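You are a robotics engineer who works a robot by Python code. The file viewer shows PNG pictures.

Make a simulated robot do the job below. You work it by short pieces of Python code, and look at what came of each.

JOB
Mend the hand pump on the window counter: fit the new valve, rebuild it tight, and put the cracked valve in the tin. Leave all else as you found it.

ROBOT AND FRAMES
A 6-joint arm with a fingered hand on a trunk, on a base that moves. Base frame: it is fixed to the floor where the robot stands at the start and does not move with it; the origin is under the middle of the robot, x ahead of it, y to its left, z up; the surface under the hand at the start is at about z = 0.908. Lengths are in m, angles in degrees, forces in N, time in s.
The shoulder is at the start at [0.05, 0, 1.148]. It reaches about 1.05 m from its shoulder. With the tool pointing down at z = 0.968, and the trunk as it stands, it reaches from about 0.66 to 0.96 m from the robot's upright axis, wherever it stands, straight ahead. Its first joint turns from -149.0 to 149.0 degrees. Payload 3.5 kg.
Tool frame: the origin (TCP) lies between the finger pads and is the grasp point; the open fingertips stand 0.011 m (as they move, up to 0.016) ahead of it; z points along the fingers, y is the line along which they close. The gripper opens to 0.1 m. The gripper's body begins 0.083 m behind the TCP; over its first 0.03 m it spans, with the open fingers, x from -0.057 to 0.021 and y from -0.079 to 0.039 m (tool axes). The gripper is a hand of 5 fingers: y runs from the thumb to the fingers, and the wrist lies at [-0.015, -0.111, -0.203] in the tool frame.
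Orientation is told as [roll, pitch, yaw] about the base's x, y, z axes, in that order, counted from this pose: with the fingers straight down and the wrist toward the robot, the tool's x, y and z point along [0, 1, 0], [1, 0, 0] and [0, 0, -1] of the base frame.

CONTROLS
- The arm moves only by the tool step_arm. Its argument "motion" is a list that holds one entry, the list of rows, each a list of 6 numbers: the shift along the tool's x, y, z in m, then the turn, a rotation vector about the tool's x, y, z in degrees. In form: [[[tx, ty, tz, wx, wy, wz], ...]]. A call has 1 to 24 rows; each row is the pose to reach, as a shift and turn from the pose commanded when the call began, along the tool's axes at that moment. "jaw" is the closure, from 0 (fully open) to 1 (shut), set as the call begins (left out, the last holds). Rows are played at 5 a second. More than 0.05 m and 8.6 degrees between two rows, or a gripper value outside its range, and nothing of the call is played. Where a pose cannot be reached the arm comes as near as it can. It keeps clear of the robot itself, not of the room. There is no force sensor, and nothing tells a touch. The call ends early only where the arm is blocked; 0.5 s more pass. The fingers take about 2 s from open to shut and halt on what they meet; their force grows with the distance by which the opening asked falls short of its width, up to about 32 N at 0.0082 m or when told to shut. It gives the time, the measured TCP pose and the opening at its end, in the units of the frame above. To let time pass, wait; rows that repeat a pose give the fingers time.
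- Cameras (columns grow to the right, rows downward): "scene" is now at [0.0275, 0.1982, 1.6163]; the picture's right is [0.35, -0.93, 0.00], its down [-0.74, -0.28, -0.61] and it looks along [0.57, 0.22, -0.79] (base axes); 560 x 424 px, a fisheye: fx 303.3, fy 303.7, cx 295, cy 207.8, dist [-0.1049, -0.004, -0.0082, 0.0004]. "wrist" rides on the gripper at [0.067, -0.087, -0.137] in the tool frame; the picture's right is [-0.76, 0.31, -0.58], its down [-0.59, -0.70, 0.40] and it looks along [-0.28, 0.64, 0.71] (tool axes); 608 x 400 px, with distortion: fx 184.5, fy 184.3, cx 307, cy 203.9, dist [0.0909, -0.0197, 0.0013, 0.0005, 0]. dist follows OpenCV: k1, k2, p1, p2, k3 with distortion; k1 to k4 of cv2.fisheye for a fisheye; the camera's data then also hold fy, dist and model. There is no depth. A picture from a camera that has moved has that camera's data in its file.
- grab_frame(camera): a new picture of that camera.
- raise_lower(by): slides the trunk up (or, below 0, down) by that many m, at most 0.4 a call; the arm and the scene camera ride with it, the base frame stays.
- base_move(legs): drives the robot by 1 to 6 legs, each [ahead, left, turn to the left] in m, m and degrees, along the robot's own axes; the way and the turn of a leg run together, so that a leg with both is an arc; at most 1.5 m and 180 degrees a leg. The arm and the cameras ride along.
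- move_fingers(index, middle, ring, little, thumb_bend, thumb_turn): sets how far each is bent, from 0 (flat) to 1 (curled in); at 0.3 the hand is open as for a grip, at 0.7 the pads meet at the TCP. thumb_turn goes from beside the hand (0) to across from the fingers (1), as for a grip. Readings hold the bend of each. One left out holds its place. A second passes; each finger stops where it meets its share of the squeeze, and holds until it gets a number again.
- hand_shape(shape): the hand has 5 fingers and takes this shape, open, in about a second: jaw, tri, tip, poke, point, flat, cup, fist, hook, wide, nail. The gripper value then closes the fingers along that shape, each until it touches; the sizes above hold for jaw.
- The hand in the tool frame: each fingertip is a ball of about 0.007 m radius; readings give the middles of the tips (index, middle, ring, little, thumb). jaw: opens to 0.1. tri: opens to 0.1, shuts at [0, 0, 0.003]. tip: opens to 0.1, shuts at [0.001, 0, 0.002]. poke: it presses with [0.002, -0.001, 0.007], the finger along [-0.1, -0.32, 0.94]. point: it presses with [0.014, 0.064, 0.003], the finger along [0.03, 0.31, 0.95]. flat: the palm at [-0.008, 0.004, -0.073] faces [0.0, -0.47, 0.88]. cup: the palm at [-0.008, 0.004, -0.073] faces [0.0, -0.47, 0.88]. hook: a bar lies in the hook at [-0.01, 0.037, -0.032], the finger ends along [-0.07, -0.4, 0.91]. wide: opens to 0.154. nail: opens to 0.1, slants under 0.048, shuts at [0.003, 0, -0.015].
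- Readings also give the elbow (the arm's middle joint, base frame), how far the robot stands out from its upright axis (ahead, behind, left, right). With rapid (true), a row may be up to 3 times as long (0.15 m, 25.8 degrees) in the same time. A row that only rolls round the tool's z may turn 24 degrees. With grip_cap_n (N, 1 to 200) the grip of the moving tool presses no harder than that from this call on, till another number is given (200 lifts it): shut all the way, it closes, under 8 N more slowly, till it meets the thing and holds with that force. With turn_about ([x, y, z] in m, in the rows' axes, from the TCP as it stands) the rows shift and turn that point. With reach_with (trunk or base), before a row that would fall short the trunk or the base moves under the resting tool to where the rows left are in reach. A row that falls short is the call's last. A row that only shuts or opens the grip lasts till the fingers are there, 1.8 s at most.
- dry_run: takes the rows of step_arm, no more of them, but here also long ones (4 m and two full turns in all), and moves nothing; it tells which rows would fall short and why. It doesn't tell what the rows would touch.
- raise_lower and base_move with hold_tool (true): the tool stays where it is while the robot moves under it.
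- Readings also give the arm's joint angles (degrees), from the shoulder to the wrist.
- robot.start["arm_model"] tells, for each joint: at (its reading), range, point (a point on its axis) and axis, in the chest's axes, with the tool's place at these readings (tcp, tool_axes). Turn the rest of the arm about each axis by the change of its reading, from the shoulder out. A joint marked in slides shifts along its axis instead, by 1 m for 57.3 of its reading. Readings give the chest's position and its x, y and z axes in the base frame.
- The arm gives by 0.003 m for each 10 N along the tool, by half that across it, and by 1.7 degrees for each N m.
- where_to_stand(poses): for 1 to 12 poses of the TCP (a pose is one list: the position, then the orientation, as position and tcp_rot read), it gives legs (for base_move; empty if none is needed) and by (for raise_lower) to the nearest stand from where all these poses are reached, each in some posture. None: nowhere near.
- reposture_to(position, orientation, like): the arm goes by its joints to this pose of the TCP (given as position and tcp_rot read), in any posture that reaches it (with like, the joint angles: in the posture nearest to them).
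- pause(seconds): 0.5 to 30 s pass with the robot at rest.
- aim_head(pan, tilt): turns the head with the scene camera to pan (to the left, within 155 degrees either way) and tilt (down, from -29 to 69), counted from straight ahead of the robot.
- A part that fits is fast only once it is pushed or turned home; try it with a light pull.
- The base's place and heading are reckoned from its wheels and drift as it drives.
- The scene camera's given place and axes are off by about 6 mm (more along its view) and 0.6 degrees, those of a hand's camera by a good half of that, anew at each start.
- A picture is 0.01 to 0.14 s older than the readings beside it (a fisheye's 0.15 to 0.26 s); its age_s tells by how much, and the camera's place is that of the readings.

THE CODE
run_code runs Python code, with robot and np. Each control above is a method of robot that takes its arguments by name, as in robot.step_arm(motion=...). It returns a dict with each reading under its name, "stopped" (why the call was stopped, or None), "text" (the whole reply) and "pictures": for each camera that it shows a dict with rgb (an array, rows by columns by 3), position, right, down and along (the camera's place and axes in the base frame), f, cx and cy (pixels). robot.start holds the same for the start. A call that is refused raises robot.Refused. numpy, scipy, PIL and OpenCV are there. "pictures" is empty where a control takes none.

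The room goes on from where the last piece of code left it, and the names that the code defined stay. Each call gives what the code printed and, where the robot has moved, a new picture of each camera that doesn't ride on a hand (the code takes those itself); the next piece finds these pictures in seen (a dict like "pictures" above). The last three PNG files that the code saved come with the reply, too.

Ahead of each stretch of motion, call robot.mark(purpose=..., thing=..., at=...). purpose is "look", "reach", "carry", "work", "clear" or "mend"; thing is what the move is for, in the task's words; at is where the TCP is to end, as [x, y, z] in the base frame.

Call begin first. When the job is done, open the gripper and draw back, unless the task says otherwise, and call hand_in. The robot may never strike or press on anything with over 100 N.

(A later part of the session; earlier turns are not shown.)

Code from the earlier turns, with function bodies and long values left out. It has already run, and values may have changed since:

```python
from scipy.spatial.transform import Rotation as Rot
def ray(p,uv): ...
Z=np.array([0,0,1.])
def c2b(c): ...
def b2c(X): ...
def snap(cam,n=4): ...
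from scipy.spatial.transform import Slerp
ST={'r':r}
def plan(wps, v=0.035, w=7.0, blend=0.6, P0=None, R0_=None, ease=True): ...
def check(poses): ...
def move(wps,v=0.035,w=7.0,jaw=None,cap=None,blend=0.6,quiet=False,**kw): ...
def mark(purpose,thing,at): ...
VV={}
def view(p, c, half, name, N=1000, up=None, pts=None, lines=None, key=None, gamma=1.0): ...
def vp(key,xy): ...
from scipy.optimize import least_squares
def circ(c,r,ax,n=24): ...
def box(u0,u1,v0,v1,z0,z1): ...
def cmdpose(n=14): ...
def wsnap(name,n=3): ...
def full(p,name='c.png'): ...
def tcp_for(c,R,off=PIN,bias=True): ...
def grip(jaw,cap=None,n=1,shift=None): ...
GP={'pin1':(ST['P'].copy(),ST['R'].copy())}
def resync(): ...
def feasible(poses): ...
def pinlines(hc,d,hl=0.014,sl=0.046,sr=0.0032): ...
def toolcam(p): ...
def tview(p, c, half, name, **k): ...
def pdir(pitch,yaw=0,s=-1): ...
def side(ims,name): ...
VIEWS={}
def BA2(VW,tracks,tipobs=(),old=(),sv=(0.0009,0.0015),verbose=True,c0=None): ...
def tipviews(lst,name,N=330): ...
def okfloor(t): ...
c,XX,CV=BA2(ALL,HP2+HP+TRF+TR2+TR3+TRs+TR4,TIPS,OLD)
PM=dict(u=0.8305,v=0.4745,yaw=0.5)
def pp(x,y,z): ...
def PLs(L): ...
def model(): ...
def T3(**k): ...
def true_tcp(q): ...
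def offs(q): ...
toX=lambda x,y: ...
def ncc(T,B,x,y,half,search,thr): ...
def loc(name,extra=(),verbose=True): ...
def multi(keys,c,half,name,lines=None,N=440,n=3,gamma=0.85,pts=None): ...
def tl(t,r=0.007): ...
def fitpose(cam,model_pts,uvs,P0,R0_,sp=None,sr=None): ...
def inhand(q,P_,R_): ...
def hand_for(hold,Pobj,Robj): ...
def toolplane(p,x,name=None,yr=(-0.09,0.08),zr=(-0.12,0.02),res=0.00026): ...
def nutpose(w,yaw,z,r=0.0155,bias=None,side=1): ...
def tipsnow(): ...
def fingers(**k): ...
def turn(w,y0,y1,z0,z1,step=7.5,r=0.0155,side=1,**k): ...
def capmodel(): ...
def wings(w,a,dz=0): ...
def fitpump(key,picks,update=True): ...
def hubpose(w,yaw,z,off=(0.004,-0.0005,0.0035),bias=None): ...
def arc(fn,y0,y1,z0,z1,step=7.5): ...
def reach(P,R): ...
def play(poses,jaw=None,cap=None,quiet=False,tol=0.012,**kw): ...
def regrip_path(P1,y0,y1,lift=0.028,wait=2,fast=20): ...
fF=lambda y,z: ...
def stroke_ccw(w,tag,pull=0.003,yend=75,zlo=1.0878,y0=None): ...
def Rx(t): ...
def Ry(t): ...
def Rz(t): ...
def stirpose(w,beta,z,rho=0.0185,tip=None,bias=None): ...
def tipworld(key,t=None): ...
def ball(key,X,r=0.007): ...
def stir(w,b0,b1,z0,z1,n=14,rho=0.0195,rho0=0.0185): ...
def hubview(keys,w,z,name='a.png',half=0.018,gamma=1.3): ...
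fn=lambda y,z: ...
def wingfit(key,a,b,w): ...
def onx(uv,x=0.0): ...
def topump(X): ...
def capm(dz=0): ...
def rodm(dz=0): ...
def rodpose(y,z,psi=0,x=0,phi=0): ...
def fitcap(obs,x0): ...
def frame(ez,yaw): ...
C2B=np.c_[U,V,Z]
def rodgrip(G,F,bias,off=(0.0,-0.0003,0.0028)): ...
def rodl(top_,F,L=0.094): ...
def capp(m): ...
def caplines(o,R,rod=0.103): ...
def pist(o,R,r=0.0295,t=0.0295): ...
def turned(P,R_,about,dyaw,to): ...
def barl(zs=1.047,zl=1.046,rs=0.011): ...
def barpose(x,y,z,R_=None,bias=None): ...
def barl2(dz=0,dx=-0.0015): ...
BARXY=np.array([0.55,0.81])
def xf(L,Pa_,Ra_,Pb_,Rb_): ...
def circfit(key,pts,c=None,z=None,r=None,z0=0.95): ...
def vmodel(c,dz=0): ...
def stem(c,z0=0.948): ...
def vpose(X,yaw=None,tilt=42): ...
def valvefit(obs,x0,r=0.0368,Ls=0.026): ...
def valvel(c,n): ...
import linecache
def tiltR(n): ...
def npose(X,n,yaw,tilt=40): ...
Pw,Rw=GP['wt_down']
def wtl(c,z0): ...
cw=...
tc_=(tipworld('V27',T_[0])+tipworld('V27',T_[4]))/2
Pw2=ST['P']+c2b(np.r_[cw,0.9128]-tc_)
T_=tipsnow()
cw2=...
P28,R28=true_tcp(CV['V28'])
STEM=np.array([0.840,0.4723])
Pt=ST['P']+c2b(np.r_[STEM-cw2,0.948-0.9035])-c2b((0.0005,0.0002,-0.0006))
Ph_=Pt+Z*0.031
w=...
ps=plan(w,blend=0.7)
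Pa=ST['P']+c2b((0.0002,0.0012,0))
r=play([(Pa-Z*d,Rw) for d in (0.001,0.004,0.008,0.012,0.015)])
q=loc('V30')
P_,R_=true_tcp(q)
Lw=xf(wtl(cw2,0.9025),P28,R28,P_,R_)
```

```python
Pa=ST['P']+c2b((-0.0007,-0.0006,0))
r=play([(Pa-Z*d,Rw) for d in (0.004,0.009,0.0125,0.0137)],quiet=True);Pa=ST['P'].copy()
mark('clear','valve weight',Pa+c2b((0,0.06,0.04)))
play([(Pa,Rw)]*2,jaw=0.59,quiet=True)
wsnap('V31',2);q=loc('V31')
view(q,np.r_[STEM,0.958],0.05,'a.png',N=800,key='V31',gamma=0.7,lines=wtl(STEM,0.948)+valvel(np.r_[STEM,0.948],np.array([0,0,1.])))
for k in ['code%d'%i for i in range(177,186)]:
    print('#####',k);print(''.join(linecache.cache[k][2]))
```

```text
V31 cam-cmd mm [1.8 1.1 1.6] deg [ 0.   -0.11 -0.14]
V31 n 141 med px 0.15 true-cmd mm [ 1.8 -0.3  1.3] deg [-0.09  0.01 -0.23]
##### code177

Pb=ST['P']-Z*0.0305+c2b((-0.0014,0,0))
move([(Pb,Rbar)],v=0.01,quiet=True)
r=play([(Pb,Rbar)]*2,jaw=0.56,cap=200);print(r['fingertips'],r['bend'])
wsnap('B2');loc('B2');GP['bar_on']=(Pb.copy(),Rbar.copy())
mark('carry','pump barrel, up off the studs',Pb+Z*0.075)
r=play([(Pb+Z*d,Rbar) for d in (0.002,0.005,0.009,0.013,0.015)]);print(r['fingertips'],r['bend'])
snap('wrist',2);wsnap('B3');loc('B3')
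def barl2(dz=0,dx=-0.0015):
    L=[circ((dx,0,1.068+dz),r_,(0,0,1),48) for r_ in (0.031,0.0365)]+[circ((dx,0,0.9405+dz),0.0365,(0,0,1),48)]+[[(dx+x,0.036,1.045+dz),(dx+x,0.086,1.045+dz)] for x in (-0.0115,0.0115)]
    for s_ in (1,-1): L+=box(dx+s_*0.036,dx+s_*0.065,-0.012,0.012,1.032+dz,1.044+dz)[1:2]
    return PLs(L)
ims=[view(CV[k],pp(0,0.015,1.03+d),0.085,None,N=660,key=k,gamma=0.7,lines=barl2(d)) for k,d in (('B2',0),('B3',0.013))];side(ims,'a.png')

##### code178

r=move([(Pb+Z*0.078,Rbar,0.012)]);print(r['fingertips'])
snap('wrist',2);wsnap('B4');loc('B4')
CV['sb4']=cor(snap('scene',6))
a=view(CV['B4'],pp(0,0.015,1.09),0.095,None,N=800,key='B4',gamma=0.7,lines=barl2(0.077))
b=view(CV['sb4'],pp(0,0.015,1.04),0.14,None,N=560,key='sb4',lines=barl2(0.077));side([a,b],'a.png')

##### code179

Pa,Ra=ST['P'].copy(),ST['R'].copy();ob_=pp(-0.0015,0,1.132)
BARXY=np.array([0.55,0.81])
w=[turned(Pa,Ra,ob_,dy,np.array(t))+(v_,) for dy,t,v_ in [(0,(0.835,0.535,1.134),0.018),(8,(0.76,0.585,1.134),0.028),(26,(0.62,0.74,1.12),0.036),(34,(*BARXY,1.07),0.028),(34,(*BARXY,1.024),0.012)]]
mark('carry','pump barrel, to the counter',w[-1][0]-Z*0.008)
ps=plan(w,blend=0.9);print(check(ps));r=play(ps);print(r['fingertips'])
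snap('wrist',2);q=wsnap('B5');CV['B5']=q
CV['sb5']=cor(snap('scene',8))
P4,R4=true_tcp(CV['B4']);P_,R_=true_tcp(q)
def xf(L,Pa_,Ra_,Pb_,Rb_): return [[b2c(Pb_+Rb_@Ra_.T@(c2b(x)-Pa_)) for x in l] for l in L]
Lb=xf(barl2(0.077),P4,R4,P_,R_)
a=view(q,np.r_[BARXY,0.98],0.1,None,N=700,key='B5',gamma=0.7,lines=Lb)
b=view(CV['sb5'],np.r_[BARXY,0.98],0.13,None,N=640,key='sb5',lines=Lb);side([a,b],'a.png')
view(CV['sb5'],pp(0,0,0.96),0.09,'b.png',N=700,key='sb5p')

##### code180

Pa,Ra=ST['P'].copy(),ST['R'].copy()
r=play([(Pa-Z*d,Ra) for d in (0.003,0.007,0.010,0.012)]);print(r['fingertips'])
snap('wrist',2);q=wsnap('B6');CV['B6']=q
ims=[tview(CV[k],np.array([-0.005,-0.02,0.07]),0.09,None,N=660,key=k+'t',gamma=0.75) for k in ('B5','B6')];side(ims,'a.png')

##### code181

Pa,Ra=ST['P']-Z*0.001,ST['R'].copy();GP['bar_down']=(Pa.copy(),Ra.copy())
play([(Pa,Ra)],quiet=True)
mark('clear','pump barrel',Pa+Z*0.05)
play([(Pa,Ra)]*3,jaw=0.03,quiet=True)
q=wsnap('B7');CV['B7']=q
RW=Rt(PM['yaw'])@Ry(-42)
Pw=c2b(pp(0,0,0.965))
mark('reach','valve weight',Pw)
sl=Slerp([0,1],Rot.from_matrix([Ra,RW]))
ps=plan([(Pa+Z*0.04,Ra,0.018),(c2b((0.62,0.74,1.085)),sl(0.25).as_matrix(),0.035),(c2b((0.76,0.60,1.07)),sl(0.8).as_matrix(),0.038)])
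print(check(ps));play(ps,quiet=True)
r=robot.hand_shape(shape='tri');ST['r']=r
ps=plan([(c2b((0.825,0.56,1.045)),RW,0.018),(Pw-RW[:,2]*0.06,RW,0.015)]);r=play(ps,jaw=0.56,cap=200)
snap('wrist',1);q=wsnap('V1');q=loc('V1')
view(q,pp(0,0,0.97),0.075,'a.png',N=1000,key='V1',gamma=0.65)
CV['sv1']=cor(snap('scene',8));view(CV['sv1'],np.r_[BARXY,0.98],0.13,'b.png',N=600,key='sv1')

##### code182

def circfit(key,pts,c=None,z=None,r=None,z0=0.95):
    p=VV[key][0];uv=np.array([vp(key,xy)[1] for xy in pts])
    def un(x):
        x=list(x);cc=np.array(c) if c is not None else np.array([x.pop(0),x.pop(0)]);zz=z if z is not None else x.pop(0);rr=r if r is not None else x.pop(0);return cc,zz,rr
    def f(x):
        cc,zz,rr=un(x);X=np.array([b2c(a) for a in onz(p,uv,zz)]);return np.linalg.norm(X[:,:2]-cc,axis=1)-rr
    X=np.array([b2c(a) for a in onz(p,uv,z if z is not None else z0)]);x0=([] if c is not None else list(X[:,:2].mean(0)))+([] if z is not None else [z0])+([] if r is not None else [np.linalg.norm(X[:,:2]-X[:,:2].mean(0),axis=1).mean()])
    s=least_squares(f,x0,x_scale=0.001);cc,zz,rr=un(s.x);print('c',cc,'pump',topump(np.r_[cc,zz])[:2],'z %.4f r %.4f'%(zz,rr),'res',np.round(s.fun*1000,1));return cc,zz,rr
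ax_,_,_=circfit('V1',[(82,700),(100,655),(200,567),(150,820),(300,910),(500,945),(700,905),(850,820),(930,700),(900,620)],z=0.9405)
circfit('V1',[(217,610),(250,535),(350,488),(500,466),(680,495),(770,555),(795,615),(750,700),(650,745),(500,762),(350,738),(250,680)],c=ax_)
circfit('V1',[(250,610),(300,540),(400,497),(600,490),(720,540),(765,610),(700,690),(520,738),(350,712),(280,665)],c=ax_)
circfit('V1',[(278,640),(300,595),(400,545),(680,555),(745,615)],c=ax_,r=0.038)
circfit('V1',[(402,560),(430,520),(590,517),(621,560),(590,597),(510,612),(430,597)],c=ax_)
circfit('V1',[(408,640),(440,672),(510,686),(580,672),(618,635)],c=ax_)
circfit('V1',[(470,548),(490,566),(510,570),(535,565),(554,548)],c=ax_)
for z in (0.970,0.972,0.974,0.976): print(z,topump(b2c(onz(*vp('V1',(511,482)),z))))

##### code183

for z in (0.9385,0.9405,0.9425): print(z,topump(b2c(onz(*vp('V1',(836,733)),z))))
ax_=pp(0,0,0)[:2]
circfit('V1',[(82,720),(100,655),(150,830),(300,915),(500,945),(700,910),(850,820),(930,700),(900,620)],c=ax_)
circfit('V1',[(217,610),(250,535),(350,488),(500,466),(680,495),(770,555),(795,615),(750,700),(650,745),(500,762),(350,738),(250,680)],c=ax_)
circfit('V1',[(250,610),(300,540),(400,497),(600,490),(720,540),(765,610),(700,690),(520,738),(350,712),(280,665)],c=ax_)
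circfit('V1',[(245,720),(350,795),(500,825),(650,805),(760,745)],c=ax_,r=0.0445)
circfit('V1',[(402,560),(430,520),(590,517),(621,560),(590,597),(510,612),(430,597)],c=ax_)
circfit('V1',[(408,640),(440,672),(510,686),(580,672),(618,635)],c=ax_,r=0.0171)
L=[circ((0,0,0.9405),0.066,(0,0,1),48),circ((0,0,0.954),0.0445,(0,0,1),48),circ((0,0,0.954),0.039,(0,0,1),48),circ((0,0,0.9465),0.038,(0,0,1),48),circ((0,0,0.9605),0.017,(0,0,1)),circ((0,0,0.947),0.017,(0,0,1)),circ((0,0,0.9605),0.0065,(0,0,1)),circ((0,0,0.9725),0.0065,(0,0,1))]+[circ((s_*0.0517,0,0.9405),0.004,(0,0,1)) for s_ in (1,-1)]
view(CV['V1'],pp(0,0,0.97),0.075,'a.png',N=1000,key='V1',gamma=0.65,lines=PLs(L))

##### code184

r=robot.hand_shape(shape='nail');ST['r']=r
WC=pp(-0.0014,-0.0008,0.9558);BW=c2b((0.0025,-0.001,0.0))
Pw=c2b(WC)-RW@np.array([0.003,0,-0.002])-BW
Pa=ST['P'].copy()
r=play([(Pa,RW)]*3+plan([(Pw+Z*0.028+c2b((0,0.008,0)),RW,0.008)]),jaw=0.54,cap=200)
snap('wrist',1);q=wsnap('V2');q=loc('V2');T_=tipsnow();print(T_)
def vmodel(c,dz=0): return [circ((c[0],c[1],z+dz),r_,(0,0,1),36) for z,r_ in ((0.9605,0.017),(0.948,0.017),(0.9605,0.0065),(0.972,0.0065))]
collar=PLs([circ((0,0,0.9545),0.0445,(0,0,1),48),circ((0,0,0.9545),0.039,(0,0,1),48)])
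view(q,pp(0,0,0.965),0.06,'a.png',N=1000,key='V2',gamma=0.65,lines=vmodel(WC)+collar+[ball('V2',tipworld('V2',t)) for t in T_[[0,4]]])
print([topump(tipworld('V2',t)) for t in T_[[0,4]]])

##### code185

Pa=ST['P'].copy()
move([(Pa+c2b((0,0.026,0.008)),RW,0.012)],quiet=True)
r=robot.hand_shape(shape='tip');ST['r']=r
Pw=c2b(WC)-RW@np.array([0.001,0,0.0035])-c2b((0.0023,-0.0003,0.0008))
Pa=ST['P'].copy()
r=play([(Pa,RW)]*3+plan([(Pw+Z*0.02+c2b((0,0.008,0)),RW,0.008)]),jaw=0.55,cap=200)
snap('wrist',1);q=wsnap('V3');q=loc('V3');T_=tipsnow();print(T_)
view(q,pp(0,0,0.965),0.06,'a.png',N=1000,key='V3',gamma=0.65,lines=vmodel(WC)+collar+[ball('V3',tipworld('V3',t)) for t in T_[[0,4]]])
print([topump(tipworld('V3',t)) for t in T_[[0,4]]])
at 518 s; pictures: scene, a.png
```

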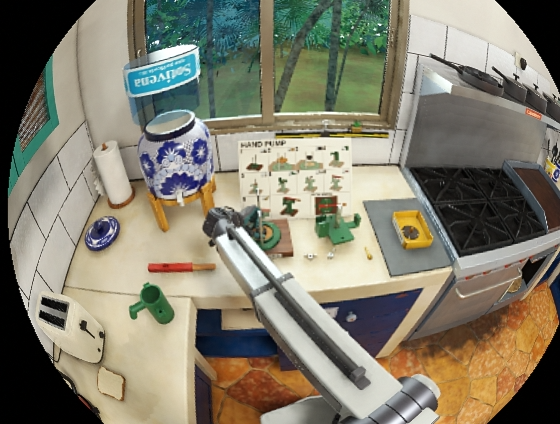

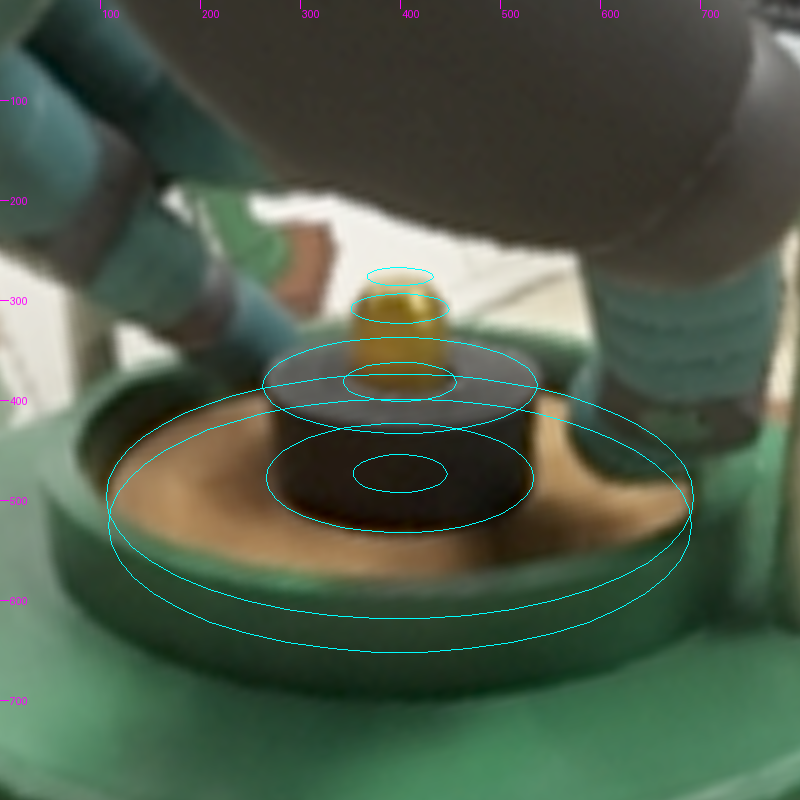

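```python
Pb,Rb=GP['bar_down'];sl=Slerp([0,1],Rot.from_matrix([Rb,Rw]))
Pa=ST['P'].copy()
ps=plan([(Pa+c2b((0,0.010,0.028)),Rw,0.014),(c2b((0.825,0.56,1.03)),Rw,0.03),(c2b((0.76,0.60,1.07)),sl(0.8).as_matrix(),0.038)],blend=0.7)
print(check(ps));play(ps[:4],quiet=True);wsnap('V32',2);loc('V32');play(ps[4:],jaw=0.3,cap=200,quiet=True)
mark('reach','pump barrel',Pb)
r=robot.hand_shape(shape='jaw');ST['r']=r
ps=plan([(c2b((0.62,0.74,1.09)),sl(0.25).as_matrix(),0.038),(Pb+Z*0.045,Rb,0.03)],blend=0.7)
print(check(ps));r=play(ps,jaw=0.03,cap=200);print(r['fingertips'])
snap('wrist',1);q=wsnap('B8');CV['B8']=q
P6,R6=true_tcp(CV['B6']);P4,R4=true_tcp(CV['B4'])
Lb=xf(barl2(0.077),P4,R4,P6-Z*0.001,R6)
ims=[view(CV[k],np.r_[BARXY,0.99],0.09,None,N=660,key=k,gamma=0.7,lines=Lb) for k in ('B7','B8')];side(ims,'a.png')
view(CV['V32'],np.r_[STEM,0.958],0.05,'b.png',N=600,key='V32',gamma=0.7)
```

```text
rows 9; pan -40..-28 lift 83..93 slide 10.2..11.8 r4 -53..-48 pitch -82..-67 r6 24..32
V32 cam-cmd mm [2.5 0.6 0.5] deg [-0.03  0.04 -0.14]
V32 n 120 med px 0.13 true-cmd mm [ 1.7 -1.   1.4] deg [-0.17  0.02 -0.25]
rows 11; pan -62..-41 lift 94..97 slide 8.7..10.1 r4 -48..-37 pitch -91..-83 r6 34..81
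t 524.0 tcp(c) [0.5515 0.8167 1.0576] err mm [0.6 1.7 0.1] rot err [-0.1 -0.3 -0.1] gap 0.0972 stop None q [-62.0, 94.9, 0.0, 8.8, -36.8, -89.5, 81.4] chestz 1.2051
[[0.0061, 0.0542, 0.0003], [-0.0108, 0.0558, 0.0038], [-0.0279, 0.0562, -0.0003], [-0.0431, 0.0533, -0.0202], [0.0, -0.0573, 0.0034]]
B8 cam-cmd mm [3.  1.1 0.6] deg [-0.11 -0.39  0.14]
at 524 s; pictures: scene, a.png, b.png
```

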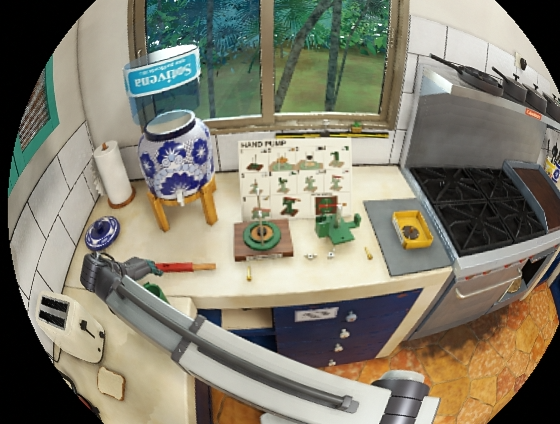

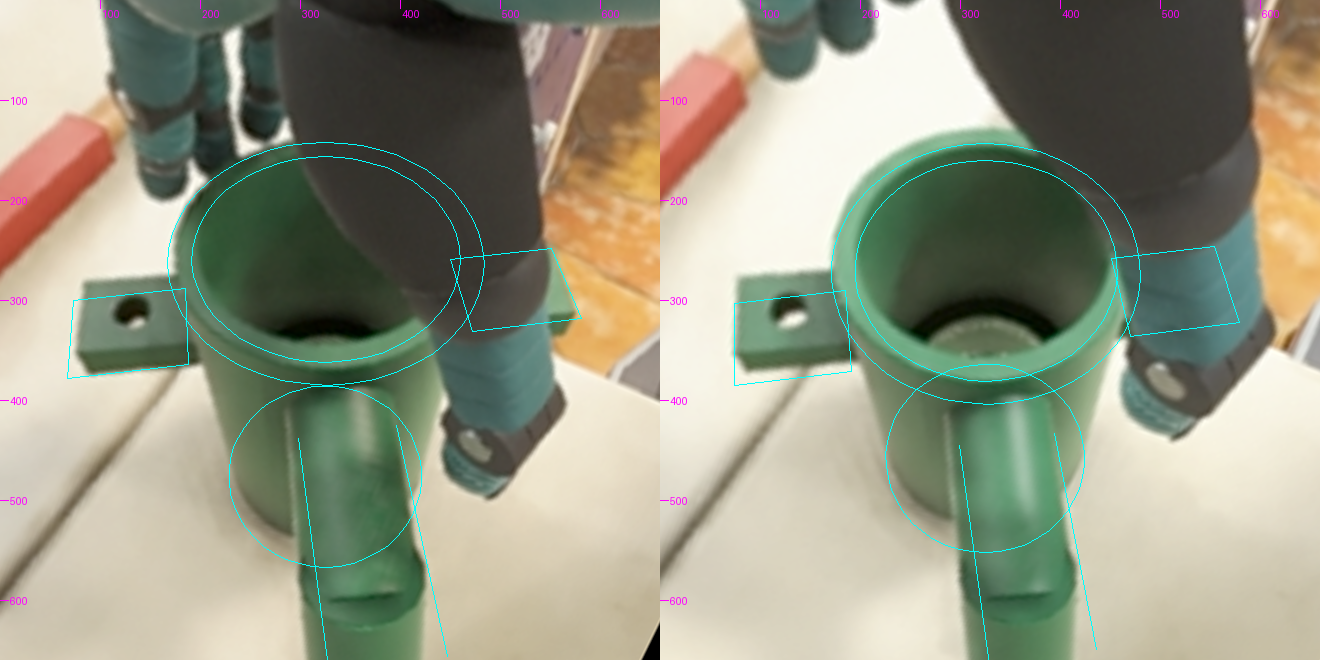

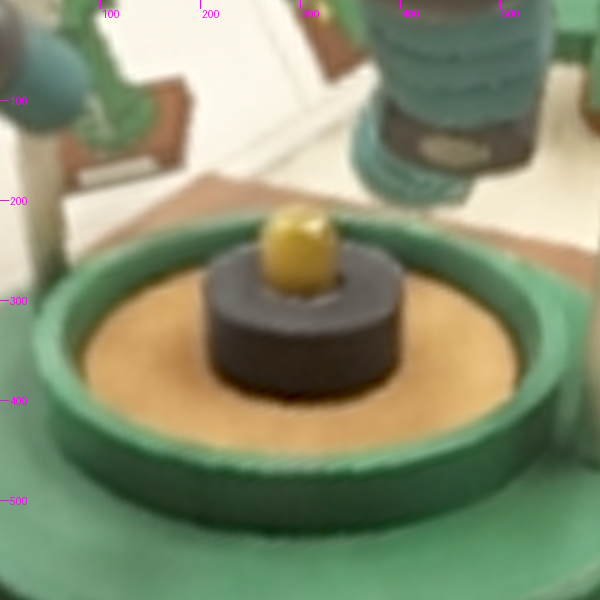

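```python
Pg=Pb+Z*0.002
move([(Pg+Z*0.01,Rb,0.014),(Pg,Rb,0.008)],quiet=True)
r=play([(Pg,Rb)]*2,jaw=0.56,cap=200);print(r['fingertips'],r['bend'])
Pon,Ron=GP['bar_on']
mark('carry','pump barrel, onto the studs',Pon)
r=play([(Pg+Z*d,Rb) for d in (0.003,0.009,0.018,0.026)]);print(r['fingertips'],r['bend'])
snap('wrist',1);CV['B9']=wsnap('B9');print(VIEWS['B4']['tips'].tolist())
Lt=[[ (c2b(x)-P4)@R4 for x in l] for l in barl2(0.077)]
ims=[tview(CV[k],np.array([-0.005,-0.01,0.03]),0.1,None,N=680,key=k+'t',gamma=0.75,lines=Lt) for k in ('B4','B9')];side(ims,'a.png')
```

```text
t 527.0 tcp(c) [0.5524 0.8141 1.0152] err mm [ 1.6 -0.9  0.7] rot err [-0.  -0.1 -0.1] gap 0.061 stop None q [-61.9, 91.2, 0.0, 8.7, -36.7, -86.5, 83.5] chestz 1.2051
[[0.0056, 0.0397, 0.0042], [-0.0103, 0.0429, 0.0041], [-0.0274, 0.0374, -0.0004], [-0.043, 0.0365, -0.0131], [0.0012, -0.0377, 0.0037]] [0.45, 0.41, 0.45, 0.49, 0.48, 0.99]
t 528.2 tcp(c) [0.5529 0.8165 1.0414] err mm [2.  1.5 0.9] rot err [-0.2 -0.1  0. ] gap 0.0588 stop None q [-62.0, 93.6, 0.0, 8.8, -36.9, -88.4, 82.2] chestz 1.2055
[[0.006, 0.0385, 0.0041], [-0.0105, 0.0416, 0.0034], [-0.0277, 0.0383, 0.0014], [-0.043, 0.0365, -0.0131], [0.0014, -0.0387, 0.0035]] [0.46, 0.42, 0.45, 0.49, 0.48, 0.99]
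B9 cam-cmd mm [3.9 1.3 2.1] deg [-0.24 -0.38  0.19]
[[0.0074, 0.0378, 0.0038], [-0.0103, 0.0412, 0.0037], [-0.0282, 0.0353, 0.0008], [-0.0429, 0.0341, -0.0127], [-0.0004, -0.0404, 0.0034]]
at 528 s; pictures: scene, a.png
```

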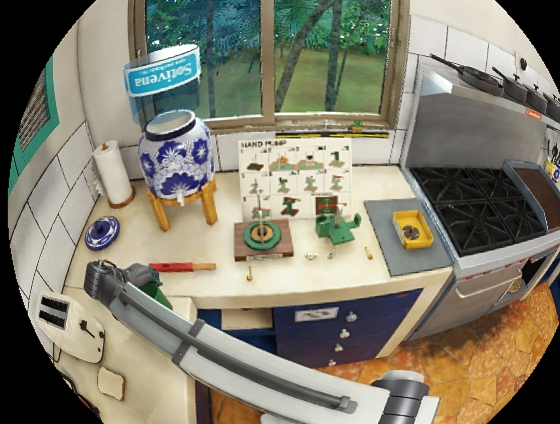

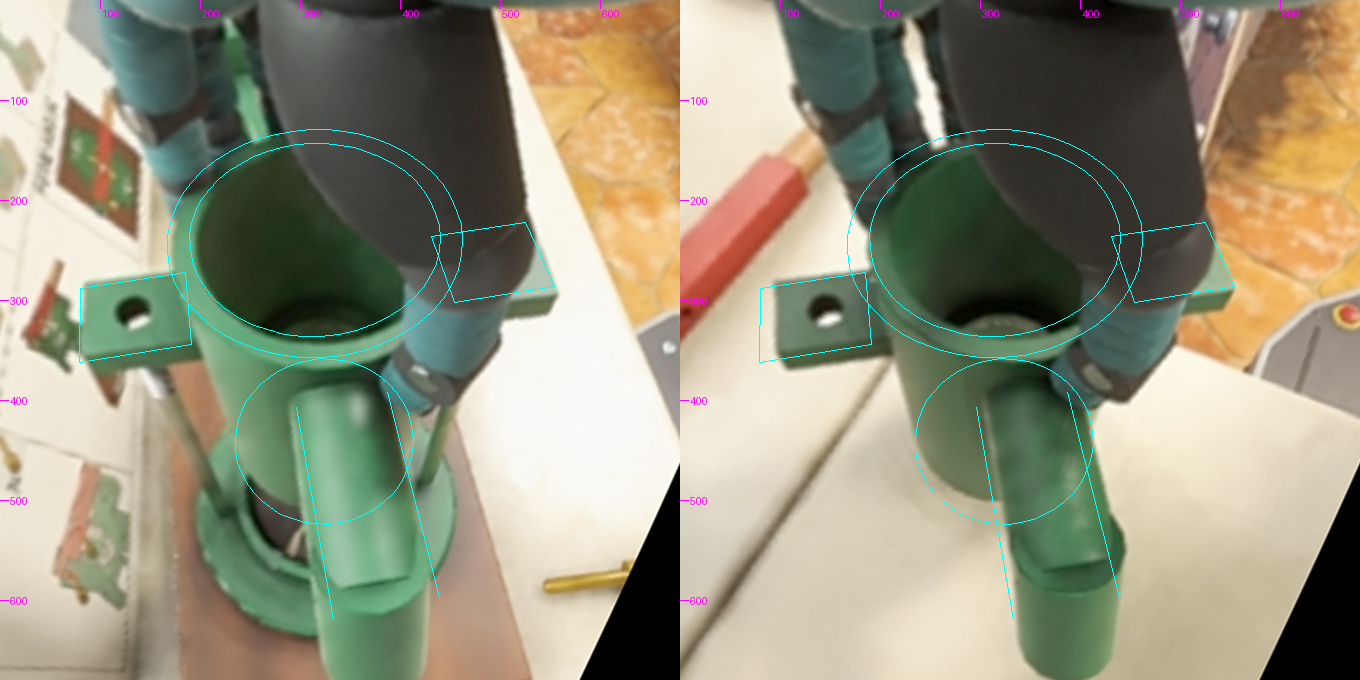

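```python
a=tview(CV['B2'],np.array([0.012,-0.012,0.02]),0.095,'a.png',N=1200,key='B2t',gamma=0.7)
b=tview(CV['B9'],np.array([0.012,-0.012,0.02]),0.095,'b.png',N=1200,key='B9t',gamma=0.7)
print([k for k in CV if k.startswith('B')])
```

```text
['B1', 'B2', 'B3', 'B4', 'B5', 'B6', 'B7', 'B8', 'B9']
at 528 s; pictures: a.png, b.png
```

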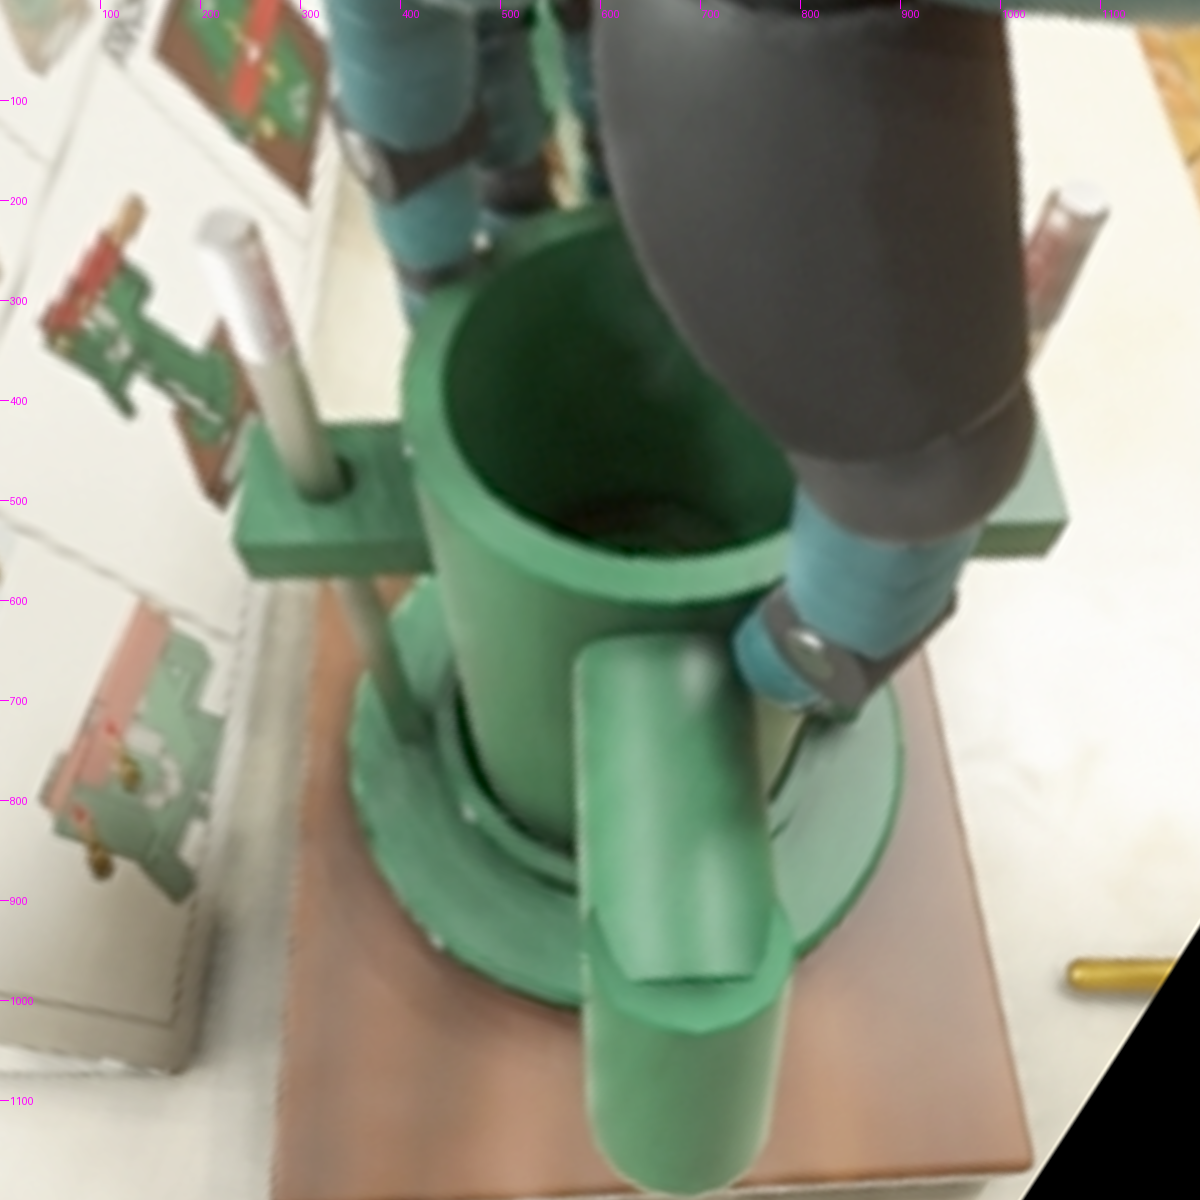

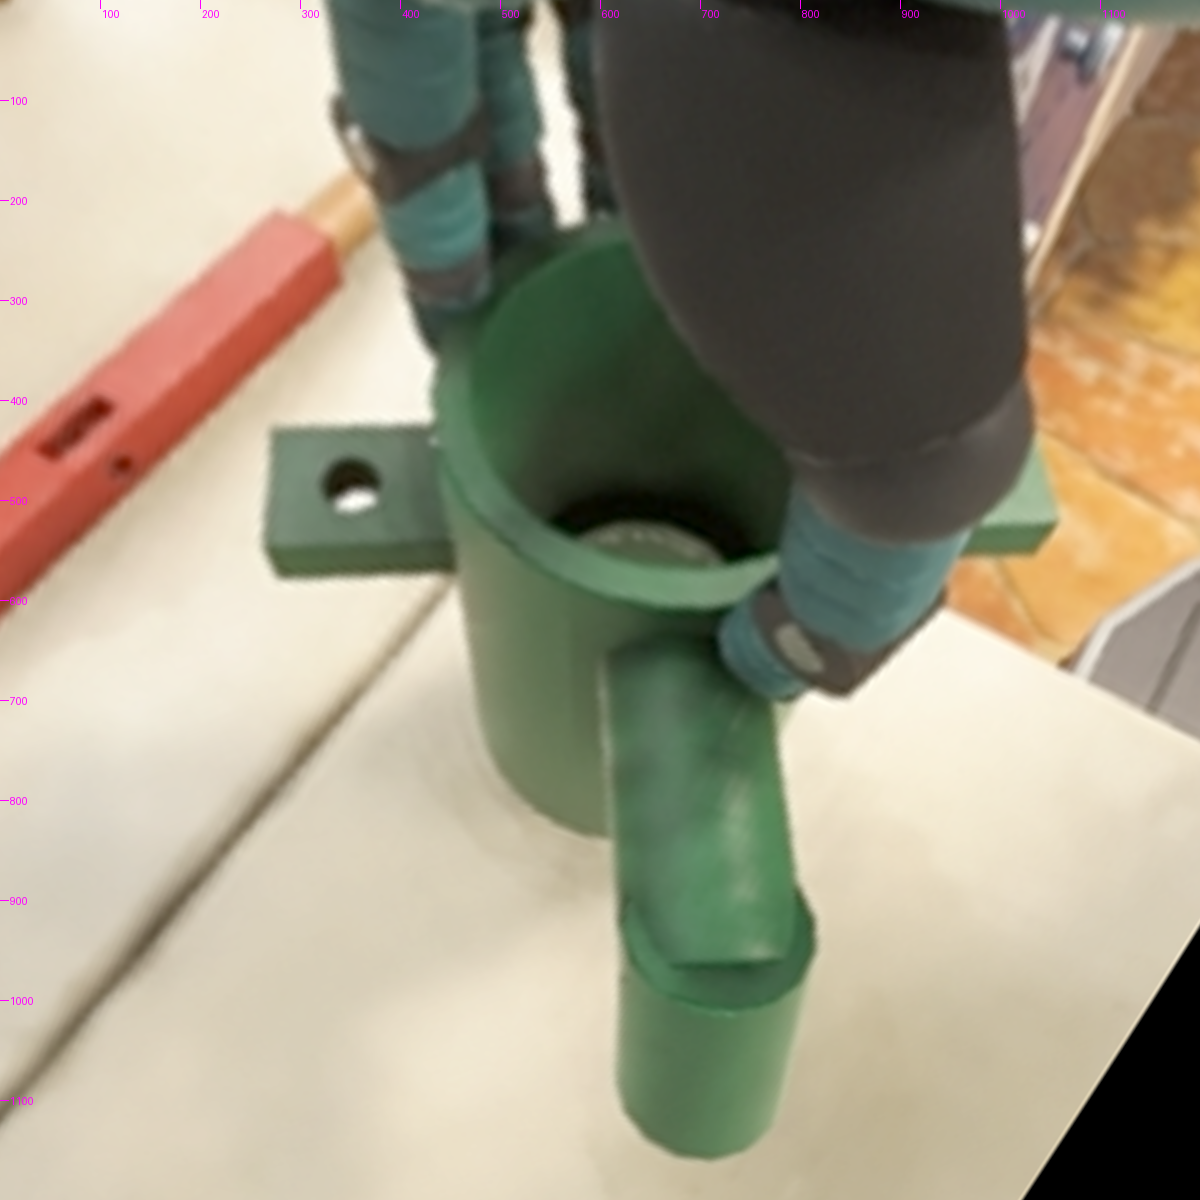

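```python
P2,R2=true_tcp(CV['B2'])
def tray(key,xy):  # ray in the tool frame from a tview
    p,uv=vp(key,xy);d=ray(p,uv);return np.array(p['position']),d/np.linalg.norm(d)
def pray(key,xy,P,R):
    o,d=tray(key,xy);o2=topump(b2c(P+R@o));return o2,topump(b2c(P+R@(o+d)))-o2
def hit(od,ax,val): o,d=od;return o+d*(val-o[ax])/d[ax]
for nm,xy,ax,val in [('BL far',(250,425),2,1.044),('BL near',(235,540),2,1.044),('BL near bot',(252,577),2,1.032),('FL near',(1068,519),2,1.044),('FL bot',(1047,555),2,1.032),('hole',(323,478),2,1.044),
    ('sp1',(632,979),1,0.086),('sp2',(755,976),1,0.086),('noz top',(700,1031),1,0.098),('noz bot',(685,1195),1,0.098),('studB',(228,228),2,1.0965),('studF',(1083,200),2,1.0965)]:
    print(nm,hit(pray('B2t',xy,P2,R2),ax,val))
rin=[(444,385),(456,435),(500,500),(570,542),(660,558),(740,548),(470,315),(530,262),(600,228)]
rout=[(403,385),(420,470),(480,545),(570,588),(670,602),(750,592),(590,205)]
for L in (rin,rout):
    X_=np.array([hit(pray('B2t',xy,P2,R2),2,1.068) for xy in L]);s=least_squares(lambda x:np.linalg.norm(X_[:,:2]-x[:2],axis=1)-x[2],[0,0,0.03]);print(s.x,np.round(s.fun*1000,1))
```

```text
BL far [ 0.063  -0.0132  1.044 ]
BL near [0.0634 0.0093 1.044 ]
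BL near bot [0.0639 0.0089 1.032 ]
FL near [-0.0674  0.0134  1.044 ]
FL bot [-0.0684  0.0128  1.032 ]
hole [ 0.0504 -0.0017  1.044 ]
sp1 [0.0082 0.086  1.0791]
sp2 [-0.0042  0.086   1.0766]
noz top [0.0065 0.098  1.1247]
noz bot [-0.0121  0.098   0.84  ]
studB [ 0.0509 -0.0012  1.0965]
studF [-0.0536  0.0002  1.0965]
[-0.0027  0.001   0.0305] [ 0.4 -0.1  0.1  0.1 -0.1 -0.1 -0.2 -0.8  0.6]
[-0.0025  0.0013  0.0367] [-0.2 -0.1  0.3 -0.  -0.1 -0.   0.1]
at 528 s; pictures: none, as the robot has not moved
```

```python
def tproj(key,Xt):
    p,o,a,rt,dn,f,N=VV[key];q=np.array(Xt)-o;return np.array([N/2+f*(q@rt)/(q@a),N/2+f*(q@dn)/(q@a)])
Rz_=lambda a:Rot.from_euler('z',a,degrees=True).as_matrix()
B0=np.array([-0.0023,0.0006,1.068]);BY=Rz_(-1.6)
tob=lambda X:BY.T@(X-B0)
KP={n:tob(hit(pray('B2t',xy,P2,R2),2,z)) for n,xy,z in [('a',(250,425),1.044),('b',(235,540),1.044),('c',(252,577),1.032),('d',(1068,519),1.044),('e',(1047,555),1.032),('h',(323,478),1.044),('s1',(632,979),1.054),('s2',(755,976),1.054),('nt',(700,1031),1.045)]}
o_,d_=pray('B2t',(685,1195),P2,R2)
for z in (1.0,1.01,1.02): print(z,tob(hit((o_,d_),2,z)))
for k,v_ in KP.items(): print(k,v_)
```

```text
1.0 [-0.0012  0.1021 -0.068 ]
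1.01 [-0.0005  0.1024 -0.058 ]
1.02 [ 0.0002  0.1027 -0.048 ]
a [ 0.0657 -0.012  -0.024 ]
b [ 0.0655  0.0106 -0.024 ]
c [ 0.066   0.0102 -0.036 ]
d [-0.0654  0.011  -0.024 ]
e [-0.0664  0.0103 -0.036 ]
h [ 0.0527 -0.0008 -0.024 ]
s1 [ 0.0072  0.0808 -0.014 ]
s2 [-0.0075  0.0809 -0.014 ]
nt [-0.0012  0.0856 -0.023 ]
at 528 s; pictures: none, as the robot has not moved
```

```python
KP['nb']=np.array([-0.0003,0.1025,-0.053])
def barfit(key,pts,rin,rout,x0=None):
    # pose of the barrel frame in the tool frame
    Rn=R2.T@C2B@Rz_(PM['yaw'])@BY;Pn=R2.T@(c2b(pp(*B0))-P2)
    def un(x): return Pn+x[:3],Rot.from_rotvec(x[3:]).as_matrix()@Rn
    def f(x):
        P,R=un(x);e=[]
        for n,xy in pts.items(): e+=list((tproj(key,P+R@KP[n])-xy)*(0.5 if n=='nb' else 1)/2)
        for L,r_ in ((rin,0.0305),(rout,0.0367)):
            for xy in L:
                o,d=tray(key,xy);X=hit((R.T@(o-P),R.T@d),2,0);e.append((np.hypot(X[0]+0.0003,X[1]-0.0005)-r_)*1000*2)
        return np.array(e)
    s=least_squares(f,np.zeros(6),x_scale=[.001]*3+[.02]*3);C=np.linalg.inv(s.jac.T@s.jac)
    print('shift mm',np.round(s.x[:3]*1000,1),'rot',np.round(np.degrees(s.x[3:]),1),'rms',round(np.sqrt(np.mean(s.fun**2)),2),'sd',np.round(np.sqrt(np.diag(C))*[1e3,1e3,1e3,57,57,57],2));return un(s.x)
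print(C2B)
pts={'a':(272,428),'b':(264,545),'c':(279,577),'d':(1057,519),'e':(1036,553),'h':(352,481),'s1':(672,965),'s2':(785,959),'nt':(730,1011),'nb':(703,1160)}
BH=barfit('B9t',pts,[(468,390),(480,450),(530,520),(600,555),(680,568),(760,555),(490,320),(550,265),(620,238)],[(433,395),(450,480),(520,555),(600,595),(690,609),(600,218)])
def barm():
    L=[circ((0,0,0),r_,(0,0,1),48) for r_ in (0.0305,0.0367)]+[circ((0,0,-0.122),0.0367,(0,0,1),48)]
    for s_ in (1,-1): L+=box(s_*0.035,s_*0.0657,-0.0115,0.011,-0.036,-0.024)+[circ((s_*0.0522,0,z),0.0055,(0,0,1)) for z in (-0.024,-0.036)]
    return L+[[KP['s1'],KP['s2']],[KP['nt'],KP['nb']]]
tview(CV['B9'],np.array([0.012,-0.012,0.02]),0.095,'b.png',N=1200,key='B9t',gamma=0.7,lines=[[BH[0]+BH[1]@np.array(x_) for x_ in l] for l in barm()])
```

```text
[[ 0.9542 -0.299   0.    ]
 [ 0.299   0.9542  0.    ]
 [ 0.      0.      1.    ]]
shift mm [-4.5  0.6  6.3] rot [-2.9  0.1 -1.6] rms 1.08 sd [0.12 0.16 0.25 0.27 0.21 0.1 ]
at 528 s; pictures: b.png
```

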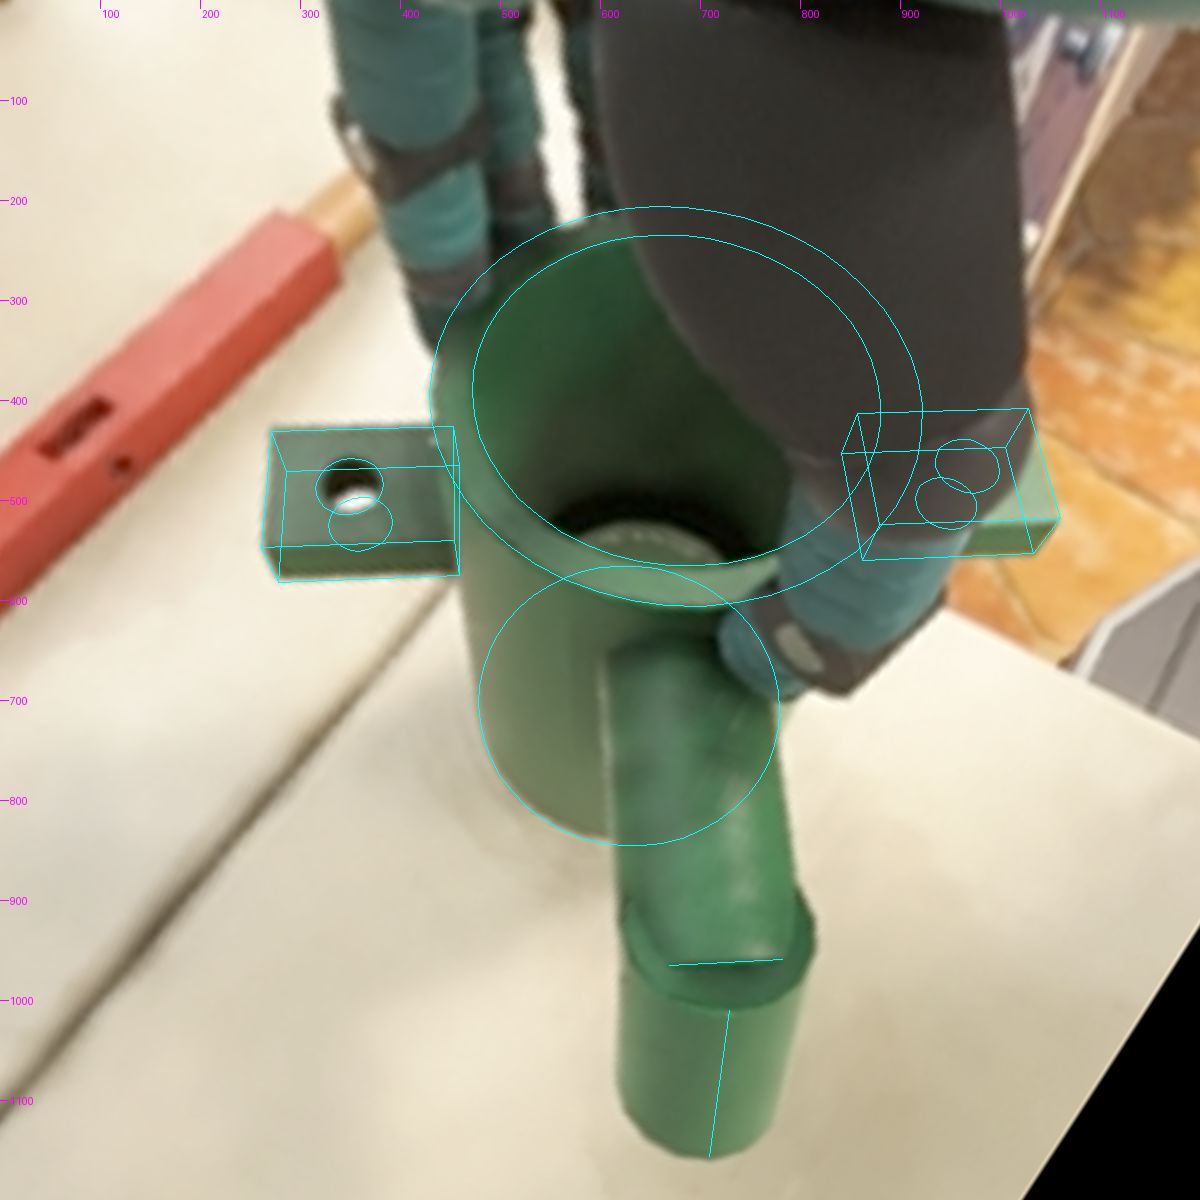

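```python
print('barrel in tool',BH[0])
BB=c2b((0.0018,-0.0003,0.0008))
def barpose(X,yaw,BHk=None,bias=None):
    Pk,Rk=BH if BHk is None else BHk
    R_=C2B@Rz_(yaw)@Rk.T
    return c2b(X)-R_@Pk-(BB if bias is None else bias),R_
cur=b2c(ST['P']+ST['R']@BH[0]+BB);Rc_=C2B.T@ST['R']@BH[1];print(cur,np.degrees(np.arctan2(Rc_[1,0],Rc_[0,0])),Rc_[:,2])
w=[barpose((0.56,0.80,1.072),35)+(0.016,),barpose((0.62,0.74,1.078),28)+(0.025,)]
ps=plan(w,blend=0.7);print(check(ps));r=play(ps);print(r['fingertips'])
snap('wrist',1);CV['B10']=wsnap('B10')
tview(CV['B10'],np.array([0.012,-0.012,0.02]),0.095,'b.png',N=1200,key='B10t',gamma=0.7,lines=[[BH[0]+BH[1]@np.array(x_) for x_ in l] for l in barm()])
```

```text
barrel in tool [-0.0105 -0.0004 -0.0047]
[0.5484 0.8051 1.046 ] 36.246092124897565 [-0.0532  0.0183  0.9984]
rows 7; pan -62..-52 lift 94..97 slide 8.7..9.1 r4 -36..-33 pitch -91..-89 r6 79..82
t 530.2 tcp(c) [0.6251 0.7499 1.0726] err mm [1.5 0.6 0.1] rot err [0.1 0.  0. ] gap 0.0586 stop None q [-52.5, 96.9, 0.0, 9.1, -33.2, -91.1, 79.1] chestz 1.2055
[[0.0075, 0.0369, 0.0039], [-0.0105, 0.0416, 0.0034], [-0.0276, 0.0392, 0.0016], [-0.043, 0.0365, -0.0131], [0.0001, -0.038, 0.0043]]
B10 cam-cmd mm [2.5 1.3 0.4] deg [0.14 0.06 0.13]
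at 530 s; pictures: scene, b.png
```

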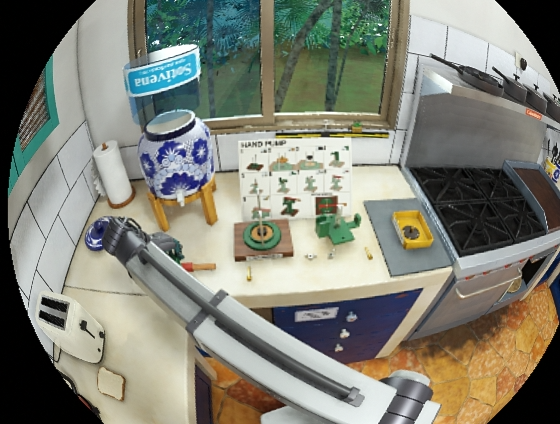

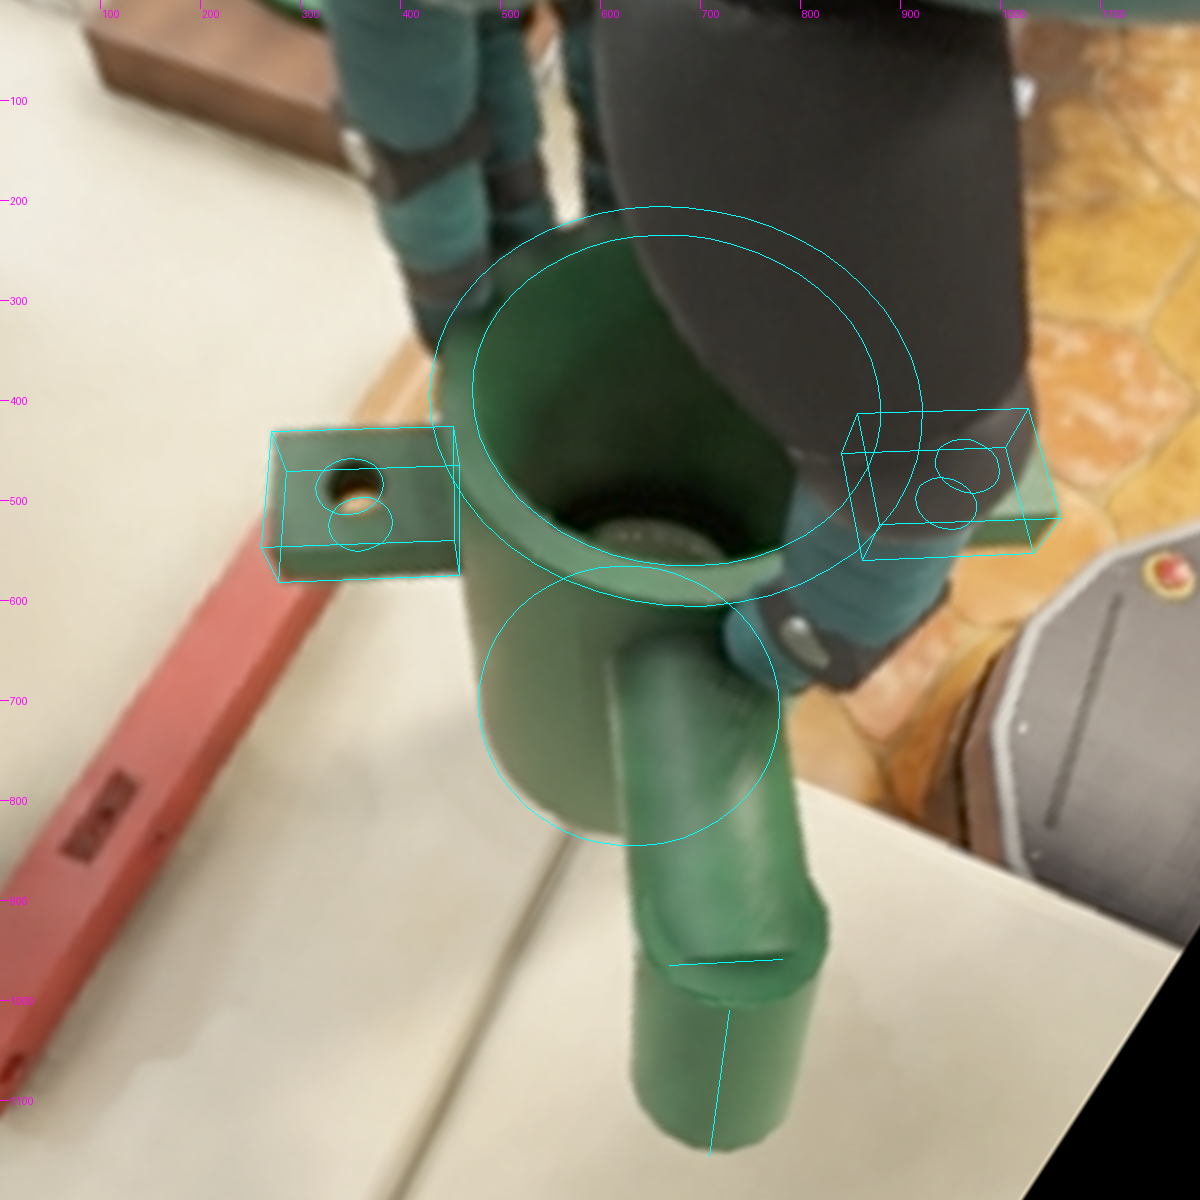

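```python
tview(CV['B10'],np.array([0.012,-0.012,0.02]),0.095,'b.png',N=1200,key='B10t',gamma=0.7)
tview(CV['B4'],np.array([0.012,-0.012,0.02]),0.095,'a.png',N=1200,key='B4t',gamma=0.7)
```

```text
at 530 s; pictures: b.png, a.png
```

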